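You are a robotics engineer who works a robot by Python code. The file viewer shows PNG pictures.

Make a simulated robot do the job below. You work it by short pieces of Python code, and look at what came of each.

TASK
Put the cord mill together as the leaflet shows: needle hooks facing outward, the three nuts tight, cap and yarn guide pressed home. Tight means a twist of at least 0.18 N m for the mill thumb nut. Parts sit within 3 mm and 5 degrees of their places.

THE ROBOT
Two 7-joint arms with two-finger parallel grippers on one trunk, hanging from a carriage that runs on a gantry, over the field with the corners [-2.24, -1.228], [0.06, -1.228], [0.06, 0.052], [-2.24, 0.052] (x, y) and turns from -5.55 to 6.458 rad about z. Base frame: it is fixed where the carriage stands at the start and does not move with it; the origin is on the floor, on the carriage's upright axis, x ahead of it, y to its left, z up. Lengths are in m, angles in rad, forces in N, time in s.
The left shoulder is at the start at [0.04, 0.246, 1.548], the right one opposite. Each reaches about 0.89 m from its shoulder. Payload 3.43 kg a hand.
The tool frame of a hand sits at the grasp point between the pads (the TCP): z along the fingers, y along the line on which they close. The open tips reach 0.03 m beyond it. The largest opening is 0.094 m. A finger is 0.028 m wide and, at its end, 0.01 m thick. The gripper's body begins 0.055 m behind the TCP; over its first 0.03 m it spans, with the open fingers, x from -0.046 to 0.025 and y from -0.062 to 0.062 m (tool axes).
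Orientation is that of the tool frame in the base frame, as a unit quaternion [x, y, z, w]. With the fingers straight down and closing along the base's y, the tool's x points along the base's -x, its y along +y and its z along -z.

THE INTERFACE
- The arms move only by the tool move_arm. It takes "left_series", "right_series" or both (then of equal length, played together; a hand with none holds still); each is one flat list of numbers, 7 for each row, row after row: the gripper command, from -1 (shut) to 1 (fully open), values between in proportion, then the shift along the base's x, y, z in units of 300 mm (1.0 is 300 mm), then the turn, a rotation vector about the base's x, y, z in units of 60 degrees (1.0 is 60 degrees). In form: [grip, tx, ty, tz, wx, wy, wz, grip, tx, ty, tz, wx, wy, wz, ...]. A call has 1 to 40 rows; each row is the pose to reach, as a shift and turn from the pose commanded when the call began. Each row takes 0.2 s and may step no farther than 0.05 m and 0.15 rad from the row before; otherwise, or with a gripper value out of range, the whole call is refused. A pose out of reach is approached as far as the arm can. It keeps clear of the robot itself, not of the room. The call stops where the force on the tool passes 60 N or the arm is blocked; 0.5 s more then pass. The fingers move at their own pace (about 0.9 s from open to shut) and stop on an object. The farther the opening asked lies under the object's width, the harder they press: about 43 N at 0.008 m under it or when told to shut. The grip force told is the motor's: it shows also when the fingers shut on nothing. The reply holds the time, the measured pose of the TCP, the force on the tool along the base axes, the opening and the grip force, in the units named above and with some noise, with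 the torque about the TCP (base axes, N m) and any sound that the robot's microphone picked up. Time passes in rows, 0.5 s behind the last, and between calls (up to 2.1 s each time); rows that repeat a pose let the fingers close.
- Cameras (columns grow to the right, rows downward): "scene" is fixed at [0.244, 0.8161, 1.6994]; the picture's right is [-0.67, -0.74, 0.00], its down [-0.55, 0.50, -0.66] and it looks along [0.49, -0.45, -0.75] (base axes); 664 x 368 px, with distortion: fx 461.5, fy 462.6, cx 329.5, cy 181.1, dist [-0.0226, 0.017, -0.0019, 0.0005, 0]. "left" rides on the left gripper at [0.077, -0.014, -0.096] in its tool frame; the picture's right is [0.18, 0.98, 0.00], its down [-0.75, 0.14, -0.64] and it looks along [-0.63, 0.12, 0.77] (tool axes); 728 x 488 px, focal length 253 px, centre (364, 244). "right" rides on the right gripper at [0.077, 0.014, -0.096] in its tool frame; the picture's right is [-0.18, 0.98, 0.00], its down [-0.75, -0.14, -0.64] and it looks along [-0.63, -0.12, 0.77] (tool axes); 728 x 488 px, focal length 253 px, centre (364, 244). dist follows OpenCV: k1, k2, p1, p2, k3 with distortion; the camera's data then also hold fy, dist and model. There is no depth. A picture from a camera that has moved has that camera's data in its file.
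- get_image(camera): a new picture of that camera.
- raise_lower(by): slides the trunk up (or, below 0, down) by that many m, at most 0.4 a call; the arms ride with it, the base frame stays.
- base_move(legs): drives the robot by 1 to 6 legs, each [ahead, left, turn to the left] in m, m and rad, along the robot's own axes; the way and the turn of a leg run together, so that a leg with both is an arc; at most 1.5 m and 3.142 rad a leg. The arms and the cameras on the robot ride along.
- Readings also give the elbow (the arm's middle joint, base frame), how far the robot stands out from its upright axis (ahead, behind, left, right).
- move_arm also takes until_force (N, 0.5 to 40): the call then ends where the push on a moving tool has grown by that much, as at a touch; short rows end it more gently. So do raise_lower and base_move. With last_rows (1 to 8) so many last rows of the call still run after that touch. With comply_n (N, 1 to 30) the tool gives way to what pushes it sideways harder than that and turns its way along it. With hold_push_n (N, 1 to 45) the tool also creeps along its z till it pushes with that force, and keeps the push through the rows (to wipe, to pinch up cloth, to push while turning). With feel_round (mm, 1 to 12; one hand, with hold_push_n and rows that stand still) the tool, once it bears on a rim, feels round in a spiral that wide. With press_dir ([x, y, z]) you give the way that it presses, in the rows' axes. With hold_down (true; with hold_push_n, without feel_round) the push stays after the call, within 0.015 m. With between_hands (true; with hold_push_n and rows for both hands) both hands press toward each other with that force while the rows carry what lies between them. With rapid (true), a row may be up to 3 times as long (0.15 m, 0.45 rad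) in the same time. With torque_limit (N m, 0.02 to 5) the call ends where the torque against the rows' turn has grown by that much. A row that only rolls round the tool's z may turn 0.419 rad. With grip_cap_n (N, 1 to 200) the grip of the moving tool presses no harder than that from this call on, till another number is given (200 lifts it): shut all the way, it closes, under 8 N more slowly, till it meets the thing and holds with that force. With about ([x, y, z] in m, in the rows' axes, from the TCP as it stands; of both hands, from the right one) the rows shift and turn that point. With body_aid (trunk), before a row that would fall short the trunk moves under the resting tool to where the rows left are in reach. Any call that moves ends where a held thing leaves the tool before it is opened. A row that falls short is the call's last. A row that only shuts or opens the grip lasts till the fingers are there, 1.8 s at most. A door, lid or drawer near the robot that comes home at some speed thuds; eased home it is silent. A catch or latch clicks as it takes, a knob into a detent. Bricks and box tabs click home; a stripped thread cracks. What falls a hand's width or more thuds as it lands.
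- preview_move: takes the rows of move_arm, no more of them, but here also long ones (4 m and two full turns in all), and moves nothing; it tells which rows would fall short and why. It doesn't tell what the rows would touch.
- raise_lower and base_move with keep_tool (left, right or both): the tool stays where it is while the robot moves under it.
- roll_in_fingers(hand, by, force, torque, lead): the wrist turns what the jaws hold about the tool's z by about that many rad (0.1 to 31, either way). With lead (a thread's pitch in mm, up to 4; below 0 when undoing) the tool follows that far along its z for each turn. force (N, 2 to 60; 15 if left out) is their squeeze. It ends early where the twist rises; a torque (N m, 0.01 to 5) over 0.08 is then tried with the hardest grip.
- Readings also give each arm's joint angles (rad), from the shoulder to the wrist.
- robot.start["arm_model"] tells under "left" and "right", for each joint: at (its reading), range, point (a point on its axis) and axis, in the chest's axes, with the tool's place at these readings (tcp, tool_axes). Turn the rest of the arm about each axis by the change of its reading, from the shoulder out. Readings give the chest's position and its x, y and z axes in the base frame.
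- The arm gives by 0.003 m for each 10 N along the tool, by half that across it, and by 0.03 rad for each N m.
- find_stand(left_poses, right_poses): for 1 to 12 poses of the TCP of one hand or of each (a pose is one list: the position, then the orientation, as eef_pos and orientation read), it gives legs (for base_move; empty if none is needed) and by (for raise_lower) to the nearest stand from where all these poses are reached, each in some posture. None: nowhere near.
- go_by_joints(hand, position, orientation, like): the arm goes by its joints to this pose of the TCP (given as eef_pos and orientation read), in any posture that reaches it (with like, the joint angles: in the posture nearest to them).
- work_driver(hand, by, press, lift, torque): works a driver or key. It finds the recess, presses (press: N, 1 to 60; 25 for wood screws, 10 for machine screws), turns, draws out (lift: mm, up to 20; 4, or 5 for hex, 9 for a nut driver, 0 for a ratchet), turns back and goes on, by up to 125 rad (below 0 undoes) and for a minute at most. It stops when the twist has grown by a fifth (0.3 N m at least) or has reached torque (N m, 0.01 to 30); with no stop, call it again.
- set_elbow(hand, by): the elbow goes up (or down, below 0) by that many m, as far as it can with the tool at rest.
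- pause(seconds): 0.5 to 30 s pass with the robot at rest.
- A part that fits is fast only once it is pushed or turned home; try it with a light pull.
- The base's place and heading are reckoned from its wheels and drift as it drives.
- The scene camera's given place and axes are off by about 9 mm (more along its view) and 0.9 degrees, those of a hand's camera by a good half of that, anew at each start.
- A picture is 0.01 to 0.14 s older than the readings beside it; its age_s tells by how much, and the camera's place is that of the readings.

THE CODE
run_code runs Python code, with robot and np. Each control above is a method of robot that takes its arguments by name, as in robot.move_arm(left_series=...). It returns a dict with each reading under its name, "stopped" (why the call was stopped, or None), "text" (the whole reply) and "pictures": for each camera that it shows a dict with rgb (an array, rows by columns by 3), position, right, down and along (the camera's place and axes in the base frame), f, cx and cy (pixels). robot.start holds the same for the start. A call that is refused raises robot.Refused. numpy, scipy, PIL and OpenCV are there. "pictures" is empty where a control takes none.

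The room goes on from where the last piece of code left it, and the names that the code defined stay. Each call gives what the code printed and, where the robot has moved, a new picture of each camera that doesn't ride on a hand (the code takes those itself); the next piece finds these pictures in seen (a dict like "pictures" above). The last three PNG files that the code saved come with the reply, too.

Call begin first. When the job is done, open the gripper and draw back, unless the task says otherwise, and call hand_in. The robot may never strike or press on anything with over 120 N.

Request:
begin()

```text
The code runs in /workdir/runs/start0.
clock: 0.0
left_eef_pos: [0.4135, 0.4364, 1.0897]
left_orientation: [0.0, 1.0, -0.001, 0.0]
left_force: [0.4, 0.3, 0.4]
left_wrist_torque: [-0.01, -0.03, -0.01]
left_finger_gap: 0.0939
left_gripper_force: 0.1
left_joint angles: [0.065, 0.091, 0.384, 1.742, 0.225, -1.843, -0.607]
left_elbow: [0.0923, 0.2875, 1.2136]
right_eef_pos: [0.4635, -0.0041, 1.088]
right_orientation: [0.0, 1.0, 0.001, -0.001]
right_force: [0.2, 1.2, 0.1]
right_wrist_torque: [0.02, 0.02, -0.01]
right_finger_gap: 0.0939
right_gripper_force: 0.1
right_joint angles: [0.264, -0.129, -0.538, 1.492, 0.126, -1.785, 0.428]
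right_elbow: [0.1542, -0.1856, 1.2339]
trunk travel left (down, up): [-0.781, 0.0]
robot x, y, heading: [-0.001, -0.0001, -0.0]
stands out: [0.514, 0.094, 0.498, 0.31]
chest position: [0.0001, -0.0005, 1.5483]
chest axes: [[1.0, 0.0, 0.0], [0.0, 1.0, 0.0], [0.0, 0.0, 1.0]]
at 0 s; pictures: scene
```

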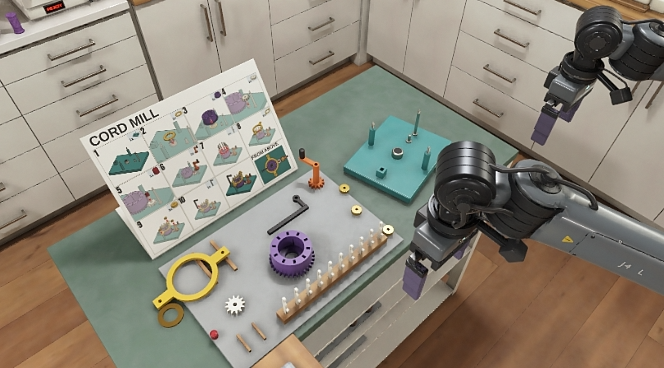

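```python
from PIL import Image
import json, os
print(os.getcwd())
print(robot.start.keys())
print(robot.start['arm_model'])
def save(p,name,scale=1):
    im=Image.fromarray(p['rgb'])
    if scale!=1: im=im.resize((int(im.width*scale),int(im.height*scale)),Image.LANCZOS)
    im.save(name)
for c in ['scene','left','right']:
    r=robot.get_image(camera=c)
    p=r['pictures'][c]
    print(c,{k:v for k,v in p.items() if k!='rgb'})
    save(p,c+'.png',2)
print(r['text'])
```

```text
/workdir/runs/start0
dict_keys(['stopped', 'text', 'clock', 'left_eef_pos', 'left_orientation', 'left_force', 'left_wrist_torque', 'left_finger_gap', 'left_gripper_force', 'left_joint angles', 'left_elbow', 'right_eef_pos', 'right_orientation', 'right_force', 'right_wrist_torque', 'right_finger_gap', 'right_gripper_force', 'right_joint angles', 'right_elbow', 'trunk travel left (down, up)', 'robot x, y, heading', 'stands out', 'chest position', 'chest axes', 'pictures', 'arm_model'])
{'left': {'at': [0.06405, 0.09093, 0.38327, 1.74219, 0.22567, -1.8422, -0.60685], 'range': [[-1.15192, 2.96706], [-0.40143, 2.56563], [-2.56563, 2.56563], [0.03491, 2.51327], [-1.46608, 1.46608], [-2.00713, 2.00713], [-3.00197, 3.00197]], 'point': [[0.04, 0.1732, 0.0], [0.04, 0.2462, 0.0], [0.0465, 0.2554, -0.101], [0.0905, 0.2886, -0.3338], [0.3518, 0.3929, -0.2899], [0.4136, 0.4358, -0.269], [0.4137, 0.4358, -0.324]], 'axis': [[0.0, -1.0, 0.0], [0.9979, 0.0, 0.064], [-0.0637, -0.0907, 0.9938], [0.3787, -0.9236, -0.06], [-0.2203, -0.1529, 0.9634], [0.5702, -0.8215, 0.0], [-0.0001, -0.0001, 1.0]], 'slides': [False, False, False, False, False, False, False], 'tcp': [0.4137, 0.4358, -0.459], 'tool_axes': [[-1.0, 0.0001, -0.0001], [0.0001, 1.0, 0.0001], [0.0001, 0.0001, -1.0]]}, 'right': {'at': [0.26372, -0.12915, -0.53809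, 1.49243, 0.12584, -1.78582, 0.42813], 'range': [[-1.15192, 2.96706], [-0.40143, 2.56563], [-2.56563, 2.56563], [0.03491, 2.51327], [-1.46608, 1.46608], [-2.00713, 2.00713], [-3.00197, 3.00197]], 'point': [[0.04, -0.1732, 0.0], [0.04, -0.2462, 0.0], [0.0663, -0.2331, -0.0973], [0.153, -0.1867, -0.3154], [0.3938, -0.0376, -0.286], [0.4633, -0.0059, -0.2693], [0.4633, -0.0059, -0.3243]], 'axis': [[0.0, -1.0, 0.0], [-0.9654, 0.0, -0.2607], [0.2585, 0.1288, -0.9574], [0.5236, -0.8516, 0.0268], [0.1942, 0.0887, -0.9769], [0.4153, -0.9097, 0.0], [0.0, 0.0, -1.0]], 'slides': [False, False, False, False, False, False, False], 'tcp': [0.4633, -0.0059, -0.4593], 'tool_axes': [[-1.0, -0.0001, 0.0], [-0.0001, 1.0, 0.0], [0.0, 0.0, -1.0]]}}
scene {'position': array([0.244 , 0.8161, 1.6994]), 'right': array([-0.6725, -0.7401,  0.    ]), 'down': array([-0.5531,  0.5026, -0.6645]), 'along': array([ 0.4918, -0.4469, -0.7473]), 'f': 461.5, 'cx': 329.5, 'cy': 181.1, 'fy': 462.6, 'dist': array([-0.0226,  0.017 , -0.0019,  0.0005,  0.    ]), 'model': 'radial', 'age_s': 0.043}
left {'position': array([0.3387, 0.4206, 1.1848]), 'right': array([-1.837e-01,  9.830e-01, -1.000e-04]), 'down': array([0.7532, 0.1408, 0.6427]), 'along': array([ 0.6317,  0.118 , -0.7662]), 'f': 252.6, 'cx': 364.0, 'cy': 244.0, 'age_s': 0.044}
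right {'position': array([0.3868, 0.0092, 1.1846]), 'right': array([0.1845, 0.9828, 0.0017]), 'down': array([ 0.7529, -0.1424,  0.6426]), 'along': array([ 0.6318, -0.1172, -0.7662]), 'f': 252.6, 'cx': 364.0, 'cy': 244.0, 'age_s': 0.027}
taken
at 0 s; pictures: scene.png, left.png, right.png
```

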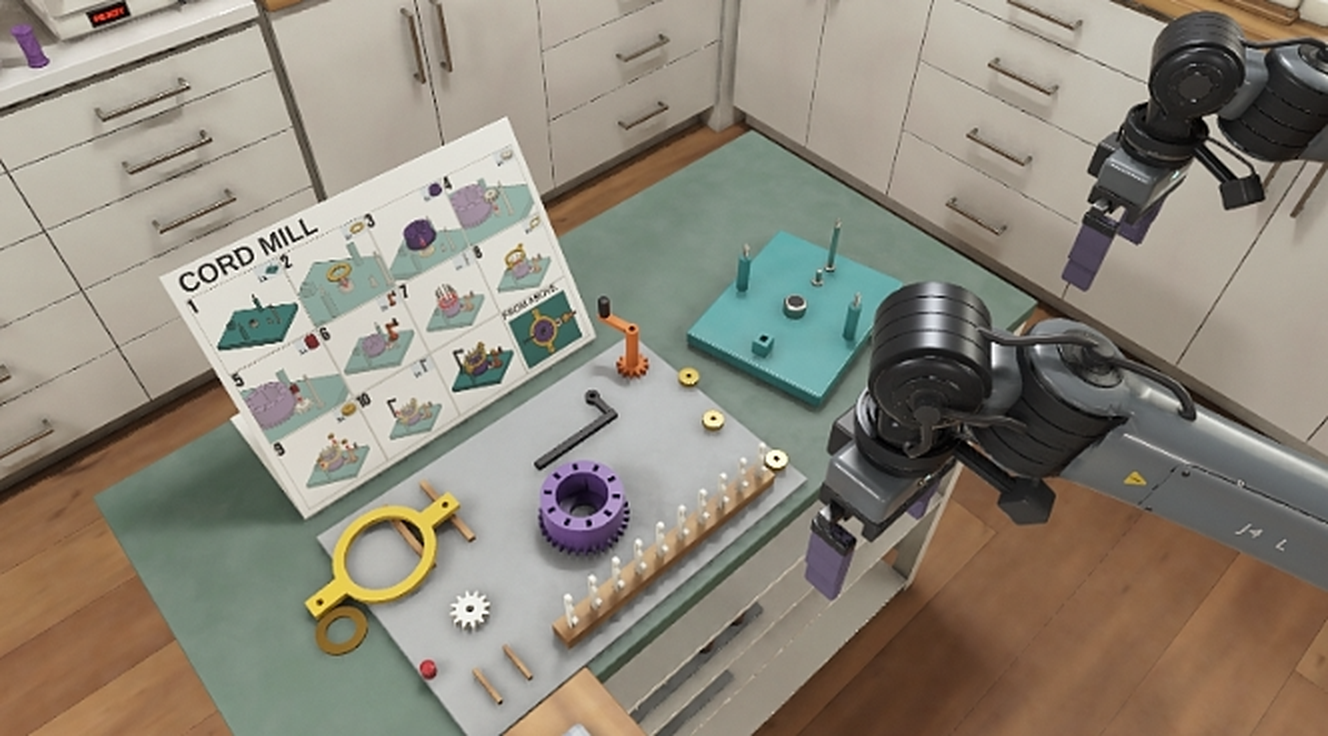

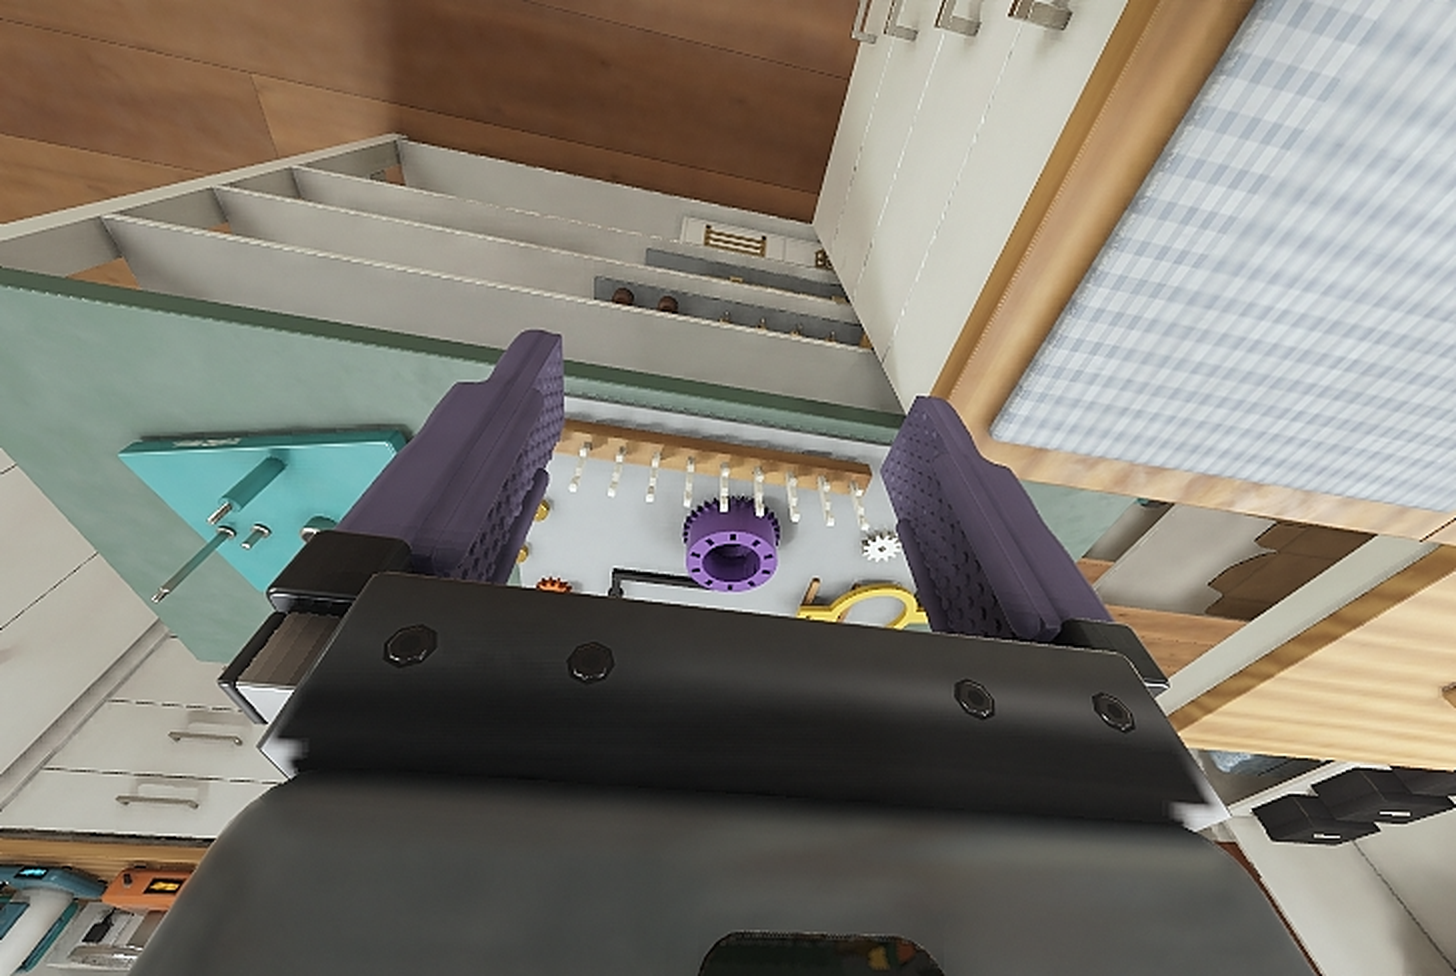

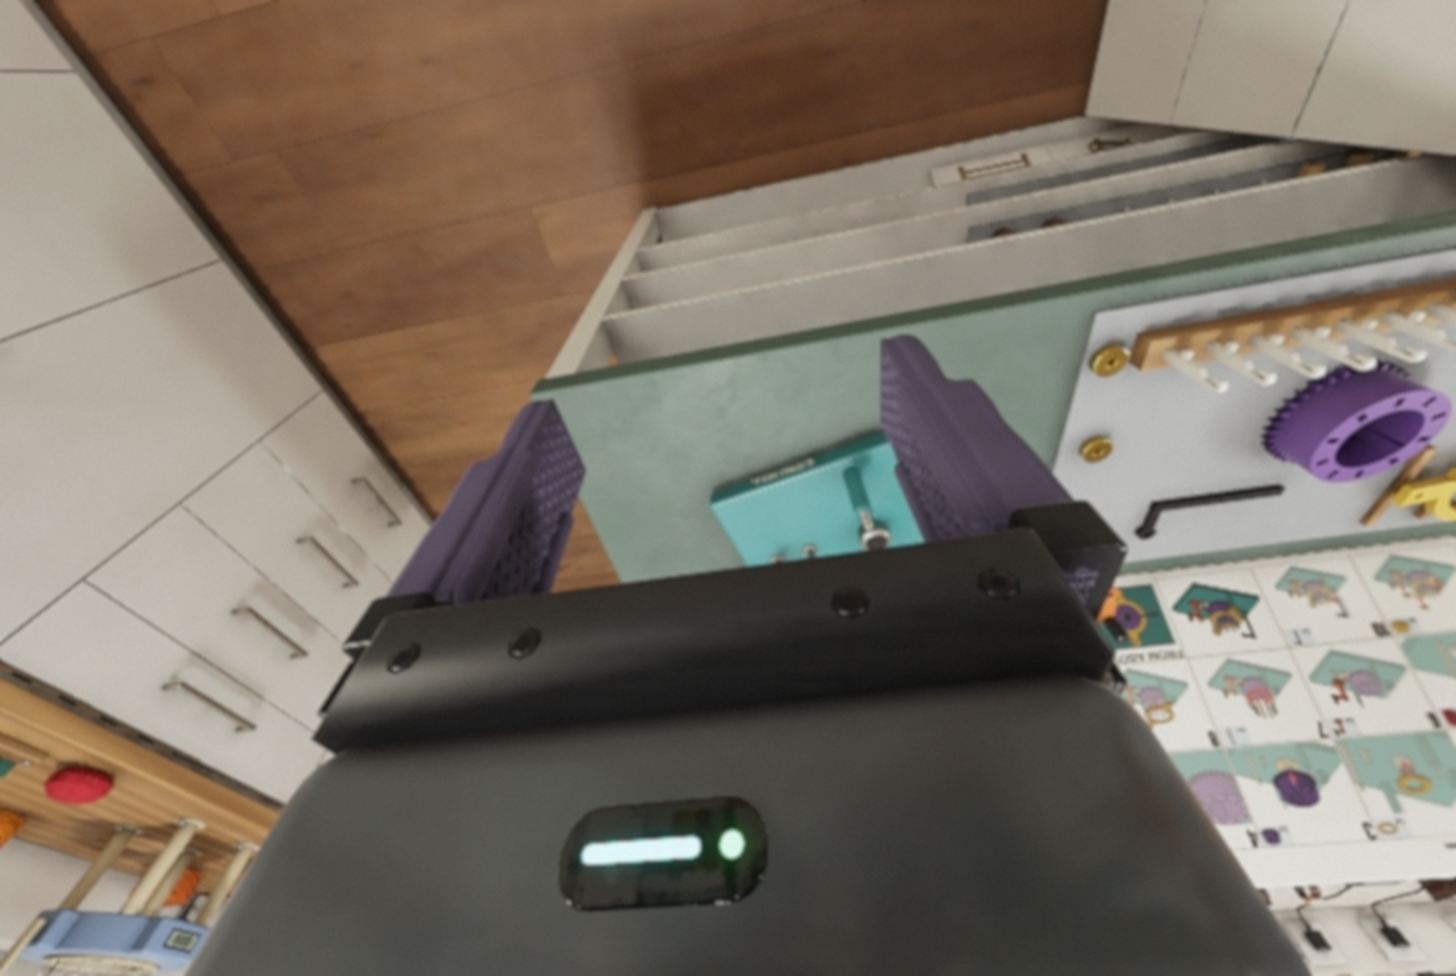

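```python
import cv2
from scipy.spatial.transform import Rotation as Rot
def ray(p,u,v):
    if 'dist' in p and p.get('dist') is not None:
        K=np.array([[p['f'],0,p['cx']],[0,p.get('fy',p['f']),p['cy']],[0,0,1]])
        x,y=cv2.undistortPoints(np.array([[[u,v]]],float),K,np.array(p['dist']))[0,0]
    else:
        x=(u-p['cx'])/p['f']; y=(v-p['cy'])/p['f']
    d=np.array(p['along'])+x*np.array(p['right'])+y*np.array(p['down'])
    return np.array(p['position'],float),d/np.linalg.norm(d)
def proj(p,X):
    X=np.asarray(X,float)-p['position']
    z=X@p['along']; x=X@p['right']/z; y=X@p['down']/z
    if 'dist' in p and p.get('dist') is not None:
        k1,k2,p1,p2,k3=p['dist']; r2=x*x+y*y; k=1+k1*r2+k2*r2*r2+k3*r2**3
        x,y=x*k+2*p1*x*y+p2*(r2+2*x*x), y*k+p1*(r2+2*y*y)+2*p2*x*y
    return np.stack([p['cx']+p['f']*x,p['cy']+p.get('fy',p['f'])*y],-1)
def onz(p,u,v,z):
    o,d=ray(p,u,v); return o+d*(z-o[2])/d[2]
def tri(obs):
    A=np.zeros((3,3));b=np.zeros(3);rs=[]
    for p,u,v in obs:
        o,d=ray(p,u,v);M=np.eye(3)-np.outer(d,d);A+=M;b+=M@o;rs.append((o,M))
    X=np.linalg.solve(A,b)
    return X,[round(float(np.linalg.norm(M@(X-o))),4) for o,M in rs]
np.set_printoptions(precision=4,suppress=True,linewidth=150)
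def pic(c): return robot.get_image(camera=c)['pictures'][c]
S0=pic('scene');L0=pic('left');R0=pic('right')
print('cyl top',tri([(S0,583/2,495/2),(L0,731/2,562/2),(R0,1380/2,432/2)]))
print('gear',tri([(S0,470/2,609/2),(L0,881/2,547/2)]))
print('nut',tri([(S0,776/2,459/2),(R0,1108/2,361/2)]))
print('mat corner',tri([(S0,806/2,481/2),(R0,1096/2,312/2)]))
print('table corner',tri([(S0,1036/2,301/2),(R0,537/2,386/2)]))
print('base hub',tri([(S0,795/2,301/2),(R0,876/2,538/2)]))
print('leaflet FROM ABOVE', tri([(S0,531/2,301/2),(R0,1150/2,657/2)]))
print('leaflet cyl 3', tri([(S0,420/2,235/2),(R0,1297/2,787/2)]))
for n,(u,v) in dict(lfl=(305,517),lfr=(597,340),tl=(97,497),tr=(752,131),tfr=(1036,301),ctr=(590,668),washer=(341,630),cap=(428,669),crank=(632,367)).items():
    print(n,onz(S0,u/2,v/2,0.83))
```

```text
cyl top (array([0.7188, 0.4959, 0.838 ]), [0.0028, 0.0017, 0.0043])
gear (array([0.7109, 0.6613, 0.7996]), [0.0017, 0.0017])
nut (array([0.6265, 0.2804, 0.8027]), [0.0001, 0.0001])
mat corner (array([0.5877, 0.2687, 0.7886]), [0.0008, 0.0008])
table corner (array([ 0.5684, -0.193 ,  0.7919]), [0.0018, 0.0018])
base hub (array([0.7736, 0.0883, 0.8291]), [0.0014, 0.0014])
leaflet FROM ABOVE (array([0.9687, 0.3761, 0.8777]), [0.0013, 0.0013])
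leaflet cyl 3 (array([1.0415, 0.4684, 0.9915]), [0.0027, 0.0027])
lfl [0.9096 0.7381 0.83  ]
lfr [0.8981 0.3296 0.83  ]
tl [1.0903 0.8999 0.83  ]
tr [ 1.085  -0.1517  0.83  ]
tfr [ 0.5566 -0.1518  0.83  ]
ctr [0.5662 0.6145 0.83  ]
washer [0.7648 0.7754 0.83  ]
cap [0.6715 0.7326 0.83  ]
crank [0.833  0.3267 0.83  ]
at 0 s; pictures: none, as the robot has not moved
```

```python
from scipy.optimize import least_squares
AM=robot.start['arm_model']
def fk(hand,q,allp=False):
    m=AM[hand];R=np.eye(3);t=np.zeros(3);pts=[]
    for i in range(7):
        a=np.array(m['axis'][i]);a=a/np.linalg.norm(a);p=np.array(m['point'][i])
        pts.append(R@p+t)
        Ri=Rot.from_rotvec(a*(q[i]-m['at'][i])).as_matrix()
        t=R@(p-Ri@p)+t;R=R@Ri
    P=R@np.array(m['tcp'])+t; RR=R@np.array(m['tool_axes']).T
    return (P,RR,np.array(pts)) if allp else (P,RR)
def ik(hand,P,R,stand,q0=None):
    x,y,h,z=stand; Rb=Rot.from_euler('z',h).as_matrix()
    Pc=Rb.T@(np.array(P)-[x,y,z]);Rc=Rb.T@R
    rg=np.array(AM[hand]['range'])
    q0=np.array(AM[hand]['at'] if q0 is None else q0)
    def f(q):
        p,r=fk(hand,q); return np.r_[(p-Pc)*10,Rot.from_matrix(r@Rc.T).as_rotvec()*2,(q-q0)*0.003]
    s=least_squares(f,np.clip(q0,rg[:,0]+.04,rg[:,1]-.04),bounds=(rg[:,0]+.03,rg[:,1]-.03))
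    p,r,pts=fk(hand,s.x,True)
    return s.x,np.linalg.norm(p-Pc),np.linalg.norm(Rot.from_matrix(r@Rc.T).as_rotvec()),Rb@pts[3]+[x,y,z]
RD=np.array([[-1,0,0],[0,1,0],[0,0,-1.]])
def ori(yaw=0,pitch=0,roll=0):
    # degrees: yaw about base z, pitch leans fingers forward (away from camera side)
    return Rot.from_euler('z',yaw,degrees=True).as_matrix()@Rot.from_euler('y',-pitch,degrees=True).as_matrix()@Rot.from_euler('x',roll,degrees=True).as_matrix()@RD
pts={}
for n,(u,v,z) in dict(washer=(341,630,.79),ring=(385,552,.81),cap=(428,669,.805),gear=(470,609,.8),crank=(632,367,.8),n1=(688,376,.8),n2=(713,420,.8),n3=(776,459,.8),guide=(575,440,.8),needleL=(570,610,.84),needleR=(762,458,.84),cyl=(583,495,.84),hub=(795,301,.83),tallpost=(833,268,.81),ctr=(590,668,.9)).items():
    pts[n]=onz(S0,u/2,v/2,z);print(n,pts[n])
for h in [-0.5,-0.7,-0.9]:
  for zc in [1.1,1.25]:
    print('heading',h,zc)
    for n in ['washer','ring','cap','gear','crank','hub','tallpost','needleL']:
        P=pts[n]+[0,0,0.025]
        q,e,er,el=ik('left',P,ori(20),(0.06,0.052,h,zc))
        print('  ',n,q.round(2),round(e,3),round(er,3),el.round(2))
```

```text
washer [0.7887 0.7736 0.79  ]
ring [0.8255 0.6927 0.81  ]
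cap [0.6838 0.7302 0.805 ]
gear [0.7123 0.6605 0.8   ]
crank [0.8533 0.3098 0.8   ]
n1 [0.7932 0.2666 0.8   ]
n2 [0.7204 0.293  0.8   ]
n3 [0.6277 0.2787 0.8   ]
guide [0.8111 0.4386 0.8   ]
needleL [0.6229 0.5931 0.84  ]
needleR [0.6224 0.3134 0.84  ]
cyl [0.7209 0.4963 0.84  ]
hub [0.7746 0.0878 0.83  ]
tallpost [ 0.7953 -0.0183  0.81  ]
ctr [0.5402 0.6307 0.9   ]
heading -0.5 1.1
   washer [ 0.96  1.17  0.57  0.18  0.   -1.32 -0.39] 0.045 0.201 [0.46 0.48 1.06]
   ring [ 1.14  1.09  0.39  0.18  0.   -1.41 -0.28] 0.031 0.142 [0.49 0.45 1.06]
   cap [ 0.49  1.02  0.97  0.7   0.19 -1.79 -0.61] 0.0 0.0 [0.44 0.47 0.97]
   gear [ 0.48  0.88  0.88  0.92  0.27 -1.9  -0.55] 0.0 0.0 [0.44 0.44 0.93]
   crank [ 0.86  0.5   0.24  0.94  0.38 -1.91 -0.04] 0.0 0.0 [0.51 0.28 0.93]
   hub [ 0.72  0.15  0.16  1.37 -0.   -1.98  0.63] 0.024 0.129 [0.45 0.18 0.87]
   tallpost [ 0.97  0.09 -0.15  0.94  0.5  -1.95  0.39] 0.0 0.0 [0.49 0.13 0.93]
   needleL [ 0.22  0.51  1.14  1.68  0.   -1.98 -0.35] 0.034 0.247 [0.37 0.38 0.83]
heading -0.5 1.25
   washer [ 0.62  1.04  0.87  0.18  0.   -1.06 -0.39] 0.068 0.267 [0.45 0.47 1.14]
   ring [ 0.79  0.98  0.69  0.18  0.   -1.14 -0.28] 0.05 0.207 [0.48 0.44 1.15]
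   cap [ 0.54  1.07  0.97  0.18  0.   -1.3  -0.45] 0.005 0.021 [0.44 0.48 1.14]
   gear [ 0.48  0.83  0.97  0.57  0.15 -1.5  -0.48] 0.0 0.0 [0.44 0.43 1.07]
   crank [ 0.83  0.43  0.38  0.6   0.29 -1.51 -0.01] 0.0 0.0 [0.5  0.26 1.07]
   hub [ 0.65  0.16  0.01  1.11  0.56 -1.8   0.2 ] 0.0 0.0 [0.44 0.19 1.  ]
   tallpost [ 0.92  0.01  0.03  0.62  0.46 -1.53  0.37] 0.0 0.0 [0.47 0.11 1.07]
   needleL [ 0.13  0.48  1.04  1.41  0.37 -1.92 -0.6 ] 0.0 0.0 [0.35 0.38 0.97]
heading -0.7 1.1
   washer [ 0.29  1.34  1.28  0.18  0.   -1.33 -0.45] 0.044 0.196 [0.48 0.46 1.06]
   ring [ 0.73  1.31  0.83  0.18  0.   -1.43 -0.34] 0.027 0.124 [0.51 0.43 1.06]
   cap [ 0.02  1.1   1.5   0.68  0.23 -1.79 -0.71] 0.0 0.0 [0.46 0.45 0.97]
   gear [ 0.12  0.95  1.31  0.95  0.3  -1.91 -0.65] 0.0 0.0 [0.46 0.42 0.93]
   crank [ 0.61  0.59  0.67  1.17 -0.   -1.98  0.19] 0.004 0.017 [0.52 0.26 0.89]
   hub [ 0.51  0.24  0.4   1.63  0.   -1.98  0.59] 0.031 0.218 [0.45 0.17 0.83]
   tallpost [ 0.74  0.2   0.22  1.29 -0.   -1.98  0.75] 0.015 0.072 [0.48 0.11 0.88]
   needleL [ 0.05  0.53  1.48  1.69  0.   -1.98 -0.44] 0.035 0.252 [0.39 0.36 0.82]
heading -0.7 1.25
   washer [ 0.15  1.14  1.41  0.18  0.   -1.06 -0.45] 0.067 0.263 [0.47 0.45 1.14]
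   ring [ 0.39  1.13  1.14  0.18  0.   -1.16 -0.34] 0.046 0.191 [0.5  0.42 1.15]
   cap [ 0.    1.15  1.57  0.18  0.   -1.3  -0.52] 0.005 0.024 [0.46 0.46 1.14]
   gear [ 0.16  0.89  1.38  0.62  0.17 -1.52 -0.57] 0.0 0.0 [0.46 0.41 1.06]
   crank [ 0.57  0.53  0.63  0.88  0.4  -1.64 -0.15] 0.0 0.0 [0.5  0.24 1.02]
   hub [ 0.44  0.3   0.2   1.35  0.58 -1.9   0.18] 0.0 0.0 [0.44 0.19 0.97]
   tallpost [ 0.68  0.18  0.09  0.99  0.61 -1.71  0.26] 0.0 0.0 [0.47 0.11 1.01]
   needleL [-0.03  0.49  1.37  1.43  0.38 -1.93 -0.7 ] 0.0 0.0 [0.37 0.36 0.97]
heading -0.9 1.1
   washer [-0.7   1.27  2.29  0.18  0.   -1.3  -0.52] 0.05 0.222 [0.5  0.43 1.05]
   ring [-0.41  1.36  1.99  0.18  0.   -1.41 -0.41] 0.03 0.138 [0.52 0.41 1.06]
   cap [-0.58  1.12  2.19  0.49  0.14 -1.69 -0.71] 0.0 0.0 [0.47 0.44 1.01]
   gear [-0.27  0.97  1.79  0.88  0.28 -1.87 -0.72] 0.0 0.0 [0.48 0.4  0.94]
   crank [ 0.37  0.66  1.    1.29 -0.   -1.98  0.12] 0.012 0.06 [0.52 0.23 0.87]
   hub [ 0.33  0.28  0.68  1.82  0.   -1.98  0.52] 0.035 0.274 [0.44 0.14 0.81]
   tallpost [ 0.52  0.29  0.47  1.54  0.   -1.98  0.7 ] 0.024 0.158 [0.48 0.1  0.84]
   needleL [-0.14  0.56  1.82  1.63 -0.   -1.98 -0.53] 0.033 0.233 [0.41 0.34 0.83]
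heading -0.9 1.25
   washer [-0.4   1.11  2.02  0.18  0.   -1.04 -0.52] 0.074 0.286 [0.49 0.42 1.14]
   ring [-0.2   1.16  1.79  0.18  0.   -1.14 -0.41] 0.049 0.203 [0.51 0.4  1.15]
   cap [-0.54  1.08  2.17  0.18  0.   -1.27 -0.59] 0.013 0.058 [0.47 0.43 1.14]
   gear [-0.22  0.95  1.85  0.49  0.12 -1.46 -0.6 ] 0.0 0.0 [0.48 0.39 1.08]
   crank [ 0.33  0.6   0.93  1.01  0.45 -1.7  -0.25] 0.0 0.0 [0.51 0.22 1.  ]
   hub [ 0.24  0.38  0.45  1.51  0.61 -1.96  0.13] 0.0 0.0 [0.45 0.18 0.96]
   tallpost [ 0.47  0.32  0.27  1.23  0.65 -1.83  0.22] 0.0 0.0 [0.47 0.11 0.98]
   needleL [-0.18  0.49  1.7   1.38  0.38 -1.91 -0.79] 0.0 0.0 [0.39 0.33 0.97]
at 0 s; pictures: none, as the robot has not moved
```

```python
ST={'r':robot.start}
GR={'left':1.0,'right':1.0}
def upd(r):
    if 'left_eef_pos' in r: ST['r']=r
    return r
def pose(h='left'):
    r=ST['r']; return np.array(r[h+'_eef_pos'],float),Rot.from_quat(r[h+'_orientation']).as_matrix()
def brief(r,h='left'):
    P=np.array(r[h+'_eef_pos']);R=Rot.from_quat(r[h+'_orientation']).as_matrix()
    e=Rot.from_matrix(R@RD.T).as_euler('ZYX',degrees=True)
    print(h,'P',P,'ypr',np.array([e[0],-e[1],e[2]]).round(1),'F',r[h+'_force'],'T',r[h+'_wrist_torque'],'gap',r[h+'_finger_gap'],'gf',r[h+'_gripper_force'],'stop',r['stopped'])
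    ex=[l for l in r['text'].split('\n') if not any(l.startswith(k) for k in ['clock','left_','right_','trunk travel','robot x','stands out','chest ','at '])]
    if ex: print('   ',' | '.join(ex))
def g4(w): return float(np.clip(2*w/0.094-1,-1,1))
def rows_to(h,P,R,grip=None,step=0.04,astep=0.13,n=None,hold=0,P0=None,R0=None):
    if P0 is None: P0,R0=pose(h)
    if P is None: P=P0
    if R is None: R=R0
    d=np.array(P)-P0; w=Rot.from_matrix(R@R0.T).as_rotvec()
    if n is None: n=max(1,int(np.ceil(max(np.linalg.norm(d)/step,np.linalg.norm(w)/astep))))
    g=GR[h] if grip is None else grip
    rows=[[g,*(d*k/n/0.3),*(w*k/n/(np.pi/3))] for k in range(1,n+1)]
    rows+=[rows[-1]]*hold
    return rows
def flat(rows): return [float(x) for r in rows for x in r]
def goto(P=None,R=None,h='left',grip=None,step=0.04,astep=0.13,n=None,hold=0,q=False,**kw):
    rows=rows_to(h,P,R,grip,step,astep,n,hold)
    if grip is not None: GR[h]=grip
    r=upd(robot.move_arm(**{h+'_series':flat(rows)},**kw))
    if not q or r['stopped']: brief(r,h)
    return r
def rel(d=(0,0,0),w=(0,0,0),h='left',grip=None,step=0.04,astep=0.13,n=None,hold=0,q=False,**kw):
    d=np.array(d,float);w=np.array(w,float)
    if n is None: n=max(1,int(np.ceil(max(np.linalg.norm(d)/step,np.linalg.norm(w)/astep))))
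    if grip is not None: GR[h]=grip
    rows=[[GR[h],*(d*k/n/0.3),*(w*k/n/(np.pi/3))] for k in range(1,n+1)]
    rows+=[rows[-1]]*hold
    r=upd(robot.move_arm(**{h+'_series':flat(rows)},**kw))
    if not q or r['stopped']: brief(r,h)
    return r
def prev(P,R,h='left'):
    rows=rows_to(h,P,R)
    print(robot.preview_move(**{h+'_series':flat(rows)})['text'])
print(robot.find_stand(left_poses=[[0.789,0.774,0.82,*Rot.from_matrix(ori(45,0)).as_quat()]])['text'])
print(robot.find_stand(left_poses=[[0.789,0.774,0.82,*Rot.from_matrix(ori(45,25)).as_quat()]])['text'])
r=goto([0.36,-0.25,1.14],ori(0),h='right')
r=upd(robot.base_move(legs=[[0.06,0.052,0],[0,0,-0.6]]))
print(r['text'])
```

```text
legs: None
by: None
legs: None
by: None
right P [ 0.4075 -0.1378  1.1156] ypr [ 0.  -0.1  0.1] F [1.0, 0.5, 0.0] T [-0.02, 0.0, 0.0] gap 0.0939 gf 0.2 stop None
    right hand out of reach, approached as far as the arm can: row 4 (row 4: the arm would meet the robot's body; short by 0.01 m and 0.0 rad) | right joints allow a turn about the tool's z of: [3.142, 0.0]
clock: 4.3
left_eef_pos: [0.6464, 0.1736, 1.0891]
left_orientation: [0.298, 0.955, 0.002, -0.001]
left_force: [0.0, 0.1, 0.2]
left_wrist_torque: [0.0, 0.01, 0.0]
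left_finger_gap: 0.0939
left_gripper_force: 0.1
left_joint angles: [0.065, 0.093, 0.38, 1.742, 0.225, -1.843, -0.606]
left_elbow: [0.2967, 0.2353, 1.2138]
right_eef_pos: [0.3183, -0.2953, 1.1158]
right_orientation: [0.297, 0.955, 0.001, 0.0]
right_force: [0.0, -0.9, -1.1]
right_wrist_torque: [0.03, 0.0, -0.04]
right_finger_gap: 0.0939
right_gripper_force: 0.0
right_joint angles: [-0.007, -0.073, -0.195, 1.915, -0.206, -1.929, 0.389]
right_elbow: [-0.0088, -0.1647, 1.207]
trunk travel left (down, up): [-0.781, 0.0]
robot x, y, heading: [0.0558, 0.0479, -0.604]
stands out: [0.468, 0.094, 0.498, 0.308]
chest position: [0.0597, 0.0503, 1.5483]
chest axes: [[0.8236, -0.5671, 0.0], [0.5671, 0.8236, -0.0002], [0.0001, 0.0001, 1.0]]
at 4 s; pictures: scene
```

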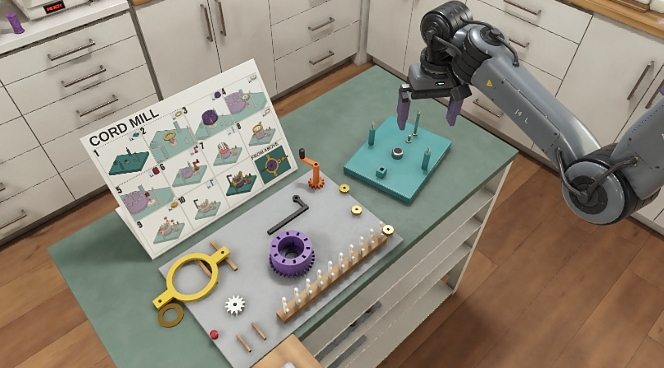

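```python
prev([0.75,0.42,1.15],ori(0,40))
r=goto([0.75,0.42,1.15],ori(0,40))
r=upd(robot.raise_lower(by=-0.22,keep_tool='left'));print(r['text'])
p=pic('left');save(p,'left.png',2)
```

```text
every row is in reach
left P [0.7501 0.4199 1.1498] ypr [ 0.5 40.  -0.8] F [-0.4, -0.1, -0.7] T [0.02, 0.01, 0.0] gap 0.0939 gf 0.1 stop None
    left joints allow a turn about the tool's z of: [4.712, -6.283]
clock: 10.3
left_eef_pos: [0.7508, 0.4197, 1.1485]
left_orientation: [-0.001, 0.939, -0.003, 0.343]
left_force: [0.7, 0.0, 0.0]
left_wrist_torque: [0.04, 0.0, 0.0]
left_finger_gap: 0.0939
left_gripper_force: 0.0
left_joint angles: [0.473, 0.286, 1.025, 1.96, 0.251, -1.829, -0.733]
left_elbow: [0.4349, 0.2384, 1.0539]
right_eef_pos: [0.3187, -0.2964, 0.8961]
right_orientation: [0.297, 0.955, 0.0, 0.0]
right_force: [0.4, 0.3, -0.9]
right_wrist_torque: [0.0, 0.03, 0.01]
right_finger_gap: 0.0939
right_gripper_force: 0.1
right_joint angles: [-0.005, -0.073, -0.195, 1.913, -0.211, -1.929, 0.394]
right_elbow: [-0.0064, -0.1633, 0.9922]
trunk travel left (down, up): [-0.561, 0.22]
robot x, y, heading: [0.0558, 0.0479, -0.604]
stands out: [0.459, 0.094, 0.761, 0.308]
chest position: [0.0603, 0.0496, 1.3289]
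chest axes: [[0.8232, -0.5678, 0.0], [0.5678, 0.8232, 0.0], [0.0, 0.0, 1.0]]
at 10 s; pictures: scene, left.png
```

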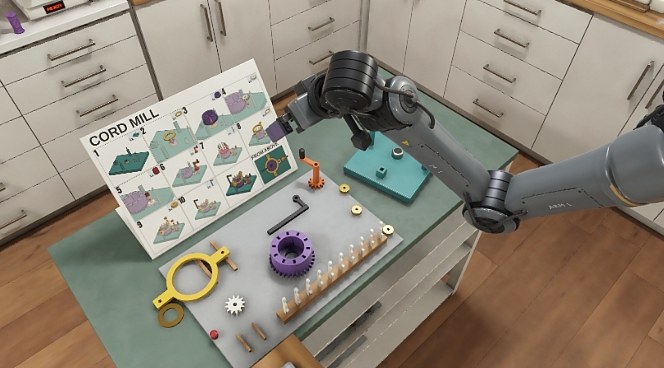

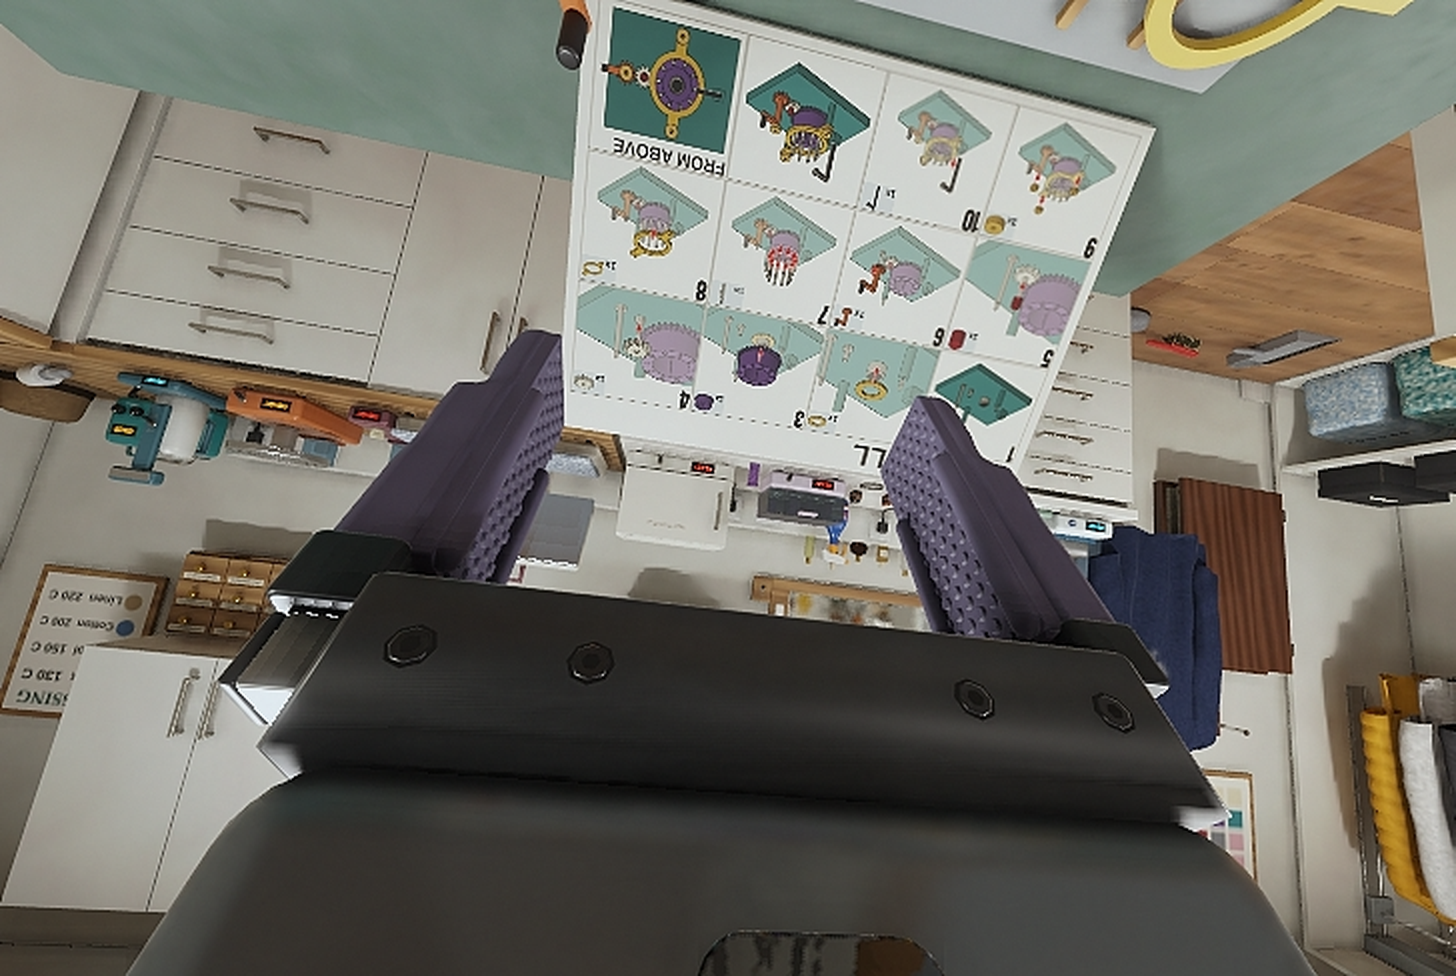

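```python
L1=p
A,_=tri([(S0,305/2,517/2),(L1,1156/2,128/2)]);print(A,_)
B,_=tri([(S0,507/2,118/2),(L1,562/2,427/2)]);print(B,_)
C,_=tri([(S0,161/2,276/2),(L1,1013/2,487/2)]);print(C,_)
print(tri([(S0,531/2,301/2),(L1,668/2,159/2)]))
print('crank knob',tri([(S0,603/2,301/2),(L1,569/2,58/2)]))
r=goto([0.88,0.47,1.04],ori(0,40))
L2=pic('left');save(L2,'left.png',2)
```

```text
[0.9276 0.7352 0.7938] [0.0077, 0.0077]
[1.0837 0.3032 1.058 ] [0.0003, 0.0003]
[1.0829 0.7346 1.0551] [0.0099, 0.0099]
(array([0.9862, 0.3654, 0.8561]), [0.0026, 0.0026])
crank knob (array([0.9149, 0.3021, 0.8653]), [0.0032, 0.0032])
left P [0.8778 0.4695 1.0416] ypr [-0.1 40.   0.1] F [0.2, -0.3, 0.5] T [0.03, -0.01, -0.01] gap 0.0939 gf 0.0 stop None
    left joints allow a turn about the tool's z of: [4.712, -6.283]
at 12 s; pictures: scene, left.png
```

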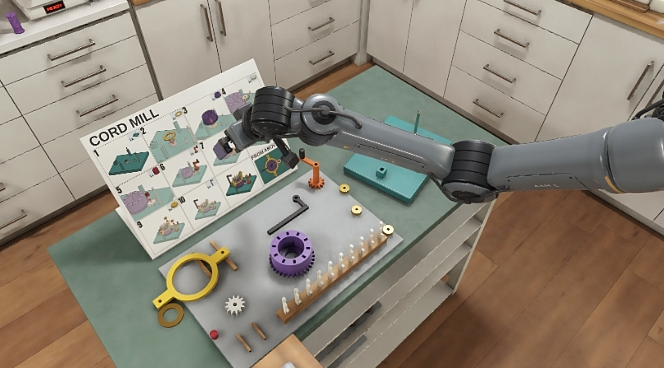

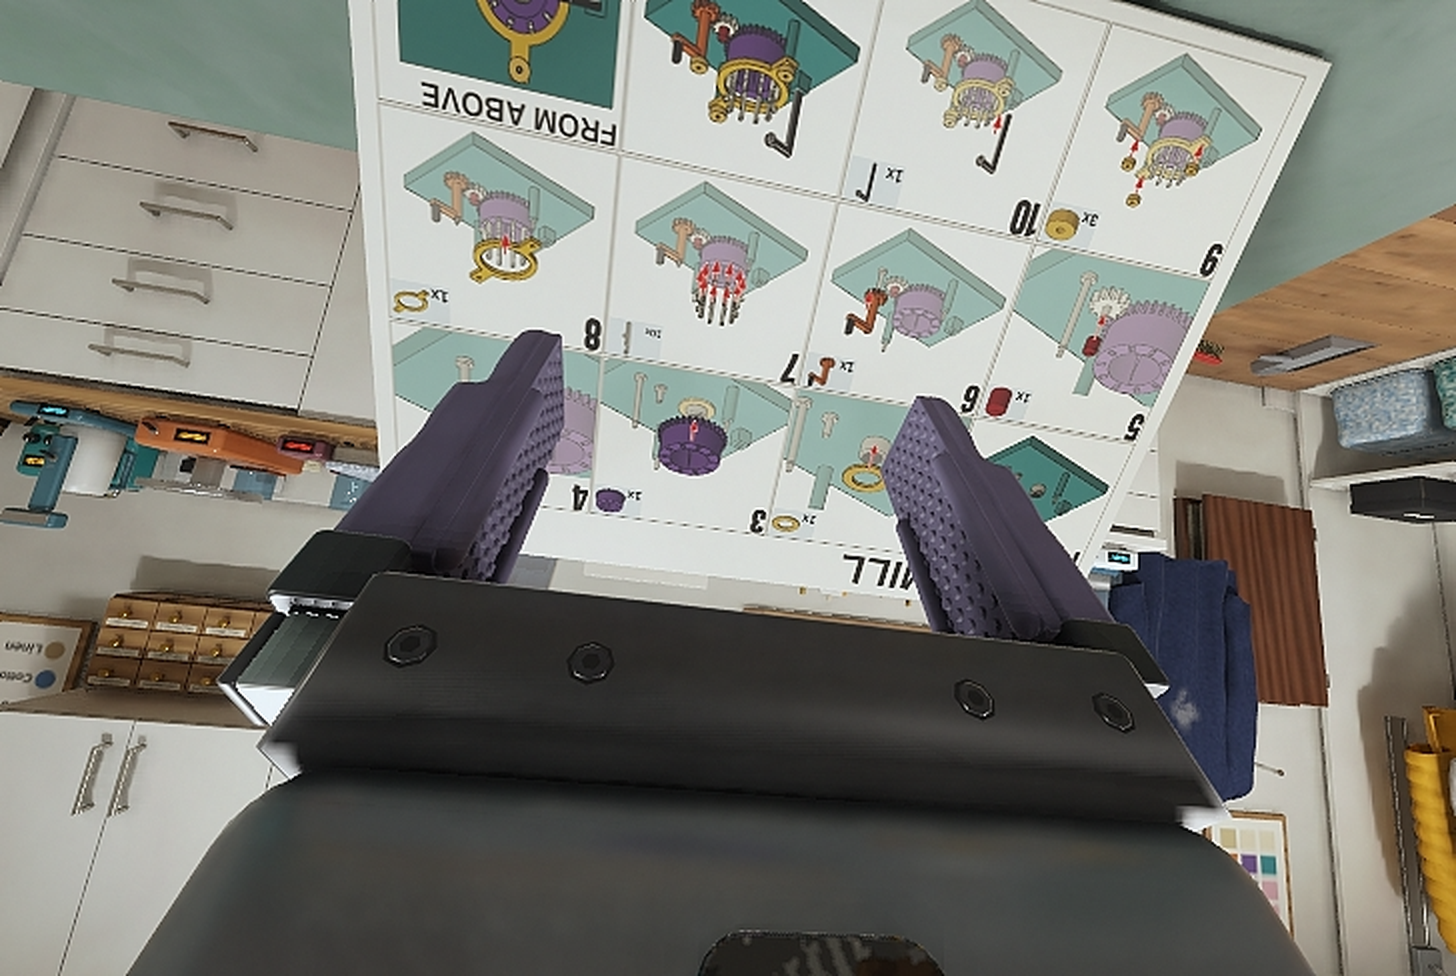

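```python
def rect(p,O,U,V,w,h,res):
    us=(np.arange(int(w/res))*res);vs=np.arange(int(h/res))*res
    X=np.array(O)+us[None,:,None]*np.array(U)+vs[:,None,None]*np.array(V)
    uv=proj(p,X).astype(np.float32)
    return cv2.remap(p['rgb'],uv[...,0],uv[...,1],cv2.INTER_LANCZOS4)
print(tri([(L2,1330/2,62/2),(L1,1156/2,128/2)]),tri([(L2,620/2,156/2),(L1,724/2,180/2)]),tri([(L2,600/2,355/2),(L1,706/2,308/2)]))
LV=np.array([-0.46,0,-0.888]);LU=np.array([0,-1.,0]);LO=np.array([1.084,0.735,1.058])
r=goto([0.935,0.43,0.955],ori(0,35))
L3=pic('left')
Image.fromarray(rect(L3,LO+LU*0.2+LV*0.12,LU,LV,0.24,0.19,0.00017)).save('a.png')
r=goto([0.92,0.56,0.955],ori(0,42))
L4=pic('left')
Image.fromarray(rect(L4,LO+LU*0.0+LV*0.12,LU,LV,0.32,0.19,0.0002)).save('b.png')
```

```text
(array([0.9145, 0.7273, 0.7986]), [0.0002, 0.0002]) (array([0.968 , 0.4119, 0.8775]), [0.0008, 0.0008]) (array([1.0042, 0.4128, 0.9618]), [0.0009, 0.0009])
left P [0.9378 0.4321 0.9549] ypr [-0.2 35.   0.3] F [0.4, -0.9, -0.2] T [0.0, -0.01, 0.01] gap 0.0939 gf 0.0 stop None
    left joints allow a turn about the tool's z of: [5.236, -5.76]
left P [0.9208 0.5563 0.9525] ypr [-0.1 41.8 -0.1] F [-0.7, -0.1, 0.8] T [0.03, 0.02, 0.02] gap 0.0939 gf 0.2 stop None
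    left joints allow a turn about the tool's z of: [2.967, -4.887]
at 14 s; pictures: scene, a.png, b.png
```

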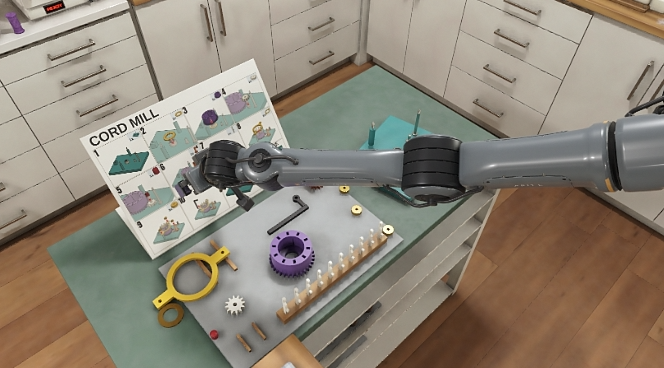

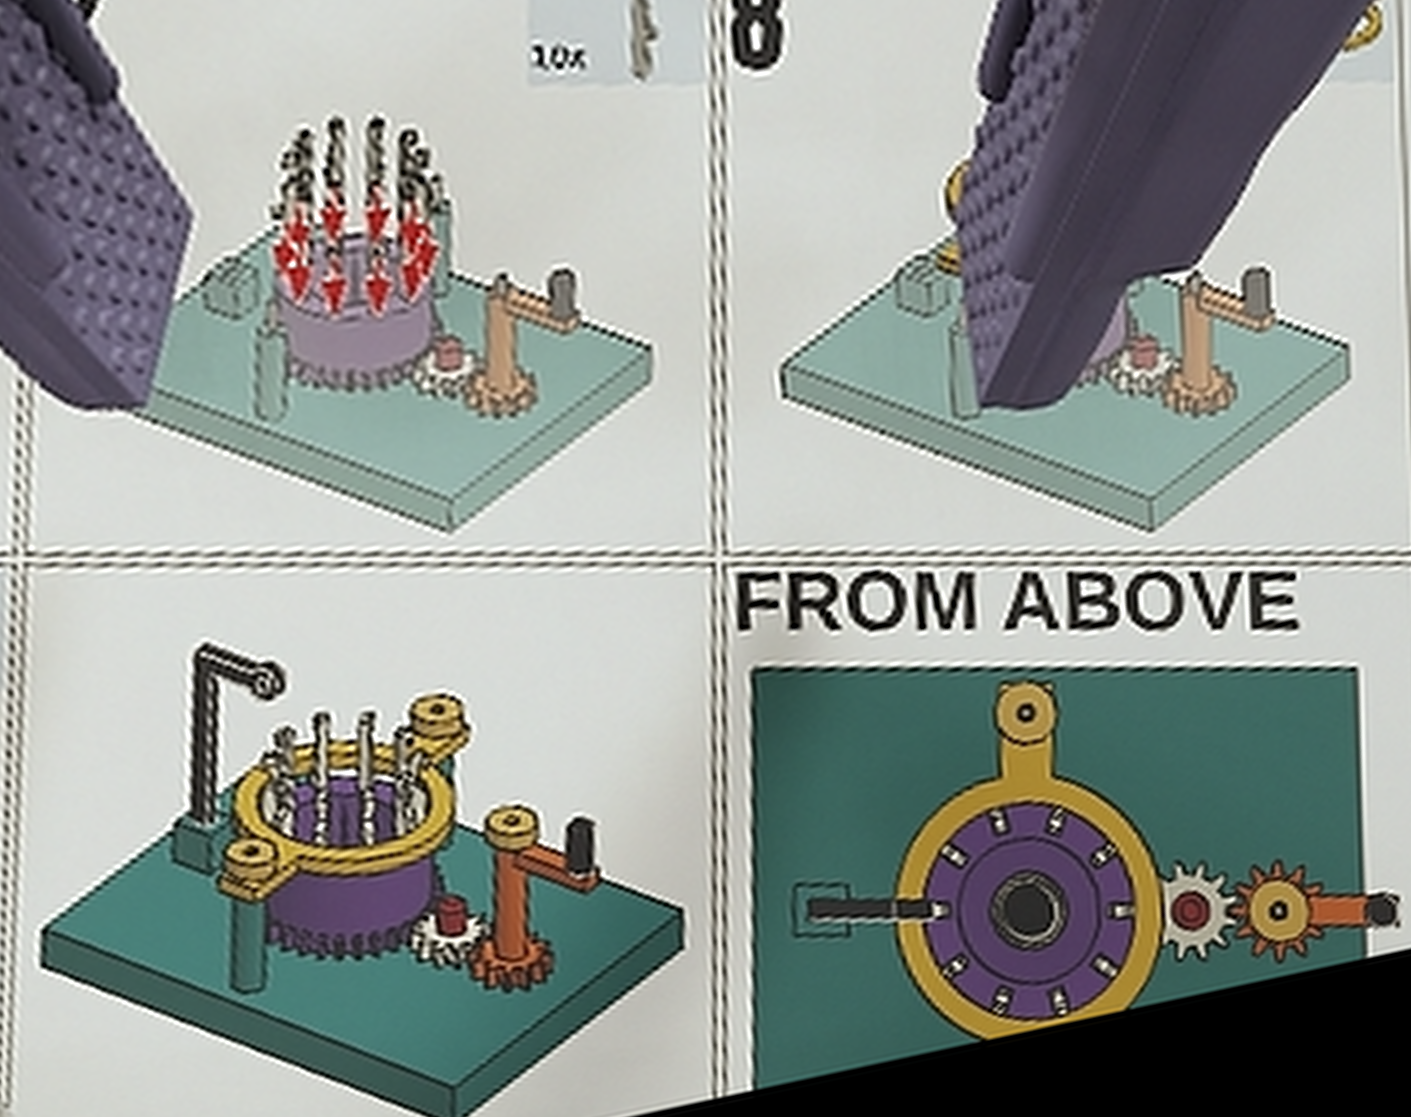

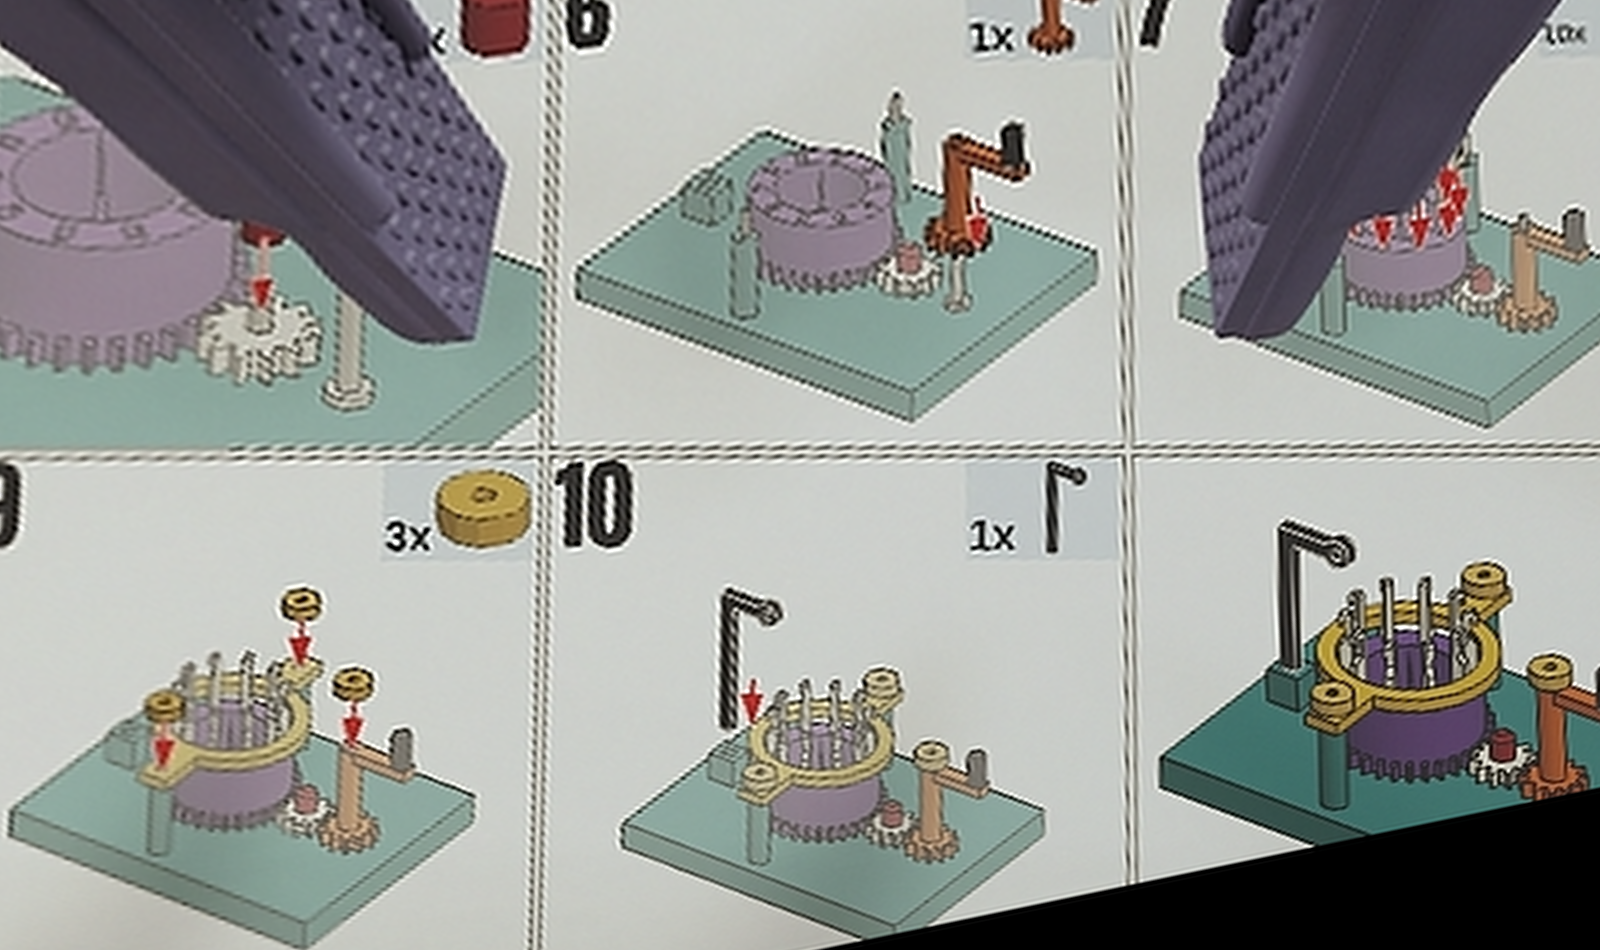

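```python
r=goto([0.94,0.56,1.09],ori(0,42))
L5=pic('left')
LO=np.array([1.05,0.735,1.058]);LV=np.array([-0.45,0,-0.893])
Image.fromarray(rect(L5,LO+LU*0.0+LV*0.02,LU,LV,0.32,0.19,0.0002)).save('a.png')
r=goto([0.98,0.41,1.09],ori(0,40))
L6=pic('left')
Image.fromarray(rect(L6,LO+LU*0.2+LV*0.02,LU,LV,0.24,0.19,0.00017)).save('b.png')
```

```text
left P [0.9404 0.5628 1.091 ] ypr [ 0.  41.8  0.2] F [0.5, -0.4, -0.2] T [0.01, 0.0, 0.0] gap 0.0939 gf 0.2 stop None
    left joints allow a turn about the tool's z of: [3.491, -6.109]
left P [0.9761 0.4129 1.0888] ypr [ 0.1 40.2 -0.1] F [1.2, 1.3, 0.3] T [0.01, 0.01, 0.02] gap 0.0939 gf 0.0 stop None
    left joints allow a turn about the tool's z of: [4.363, -6.109]
at 17 s; pictures: scene, a.png, b.png
```

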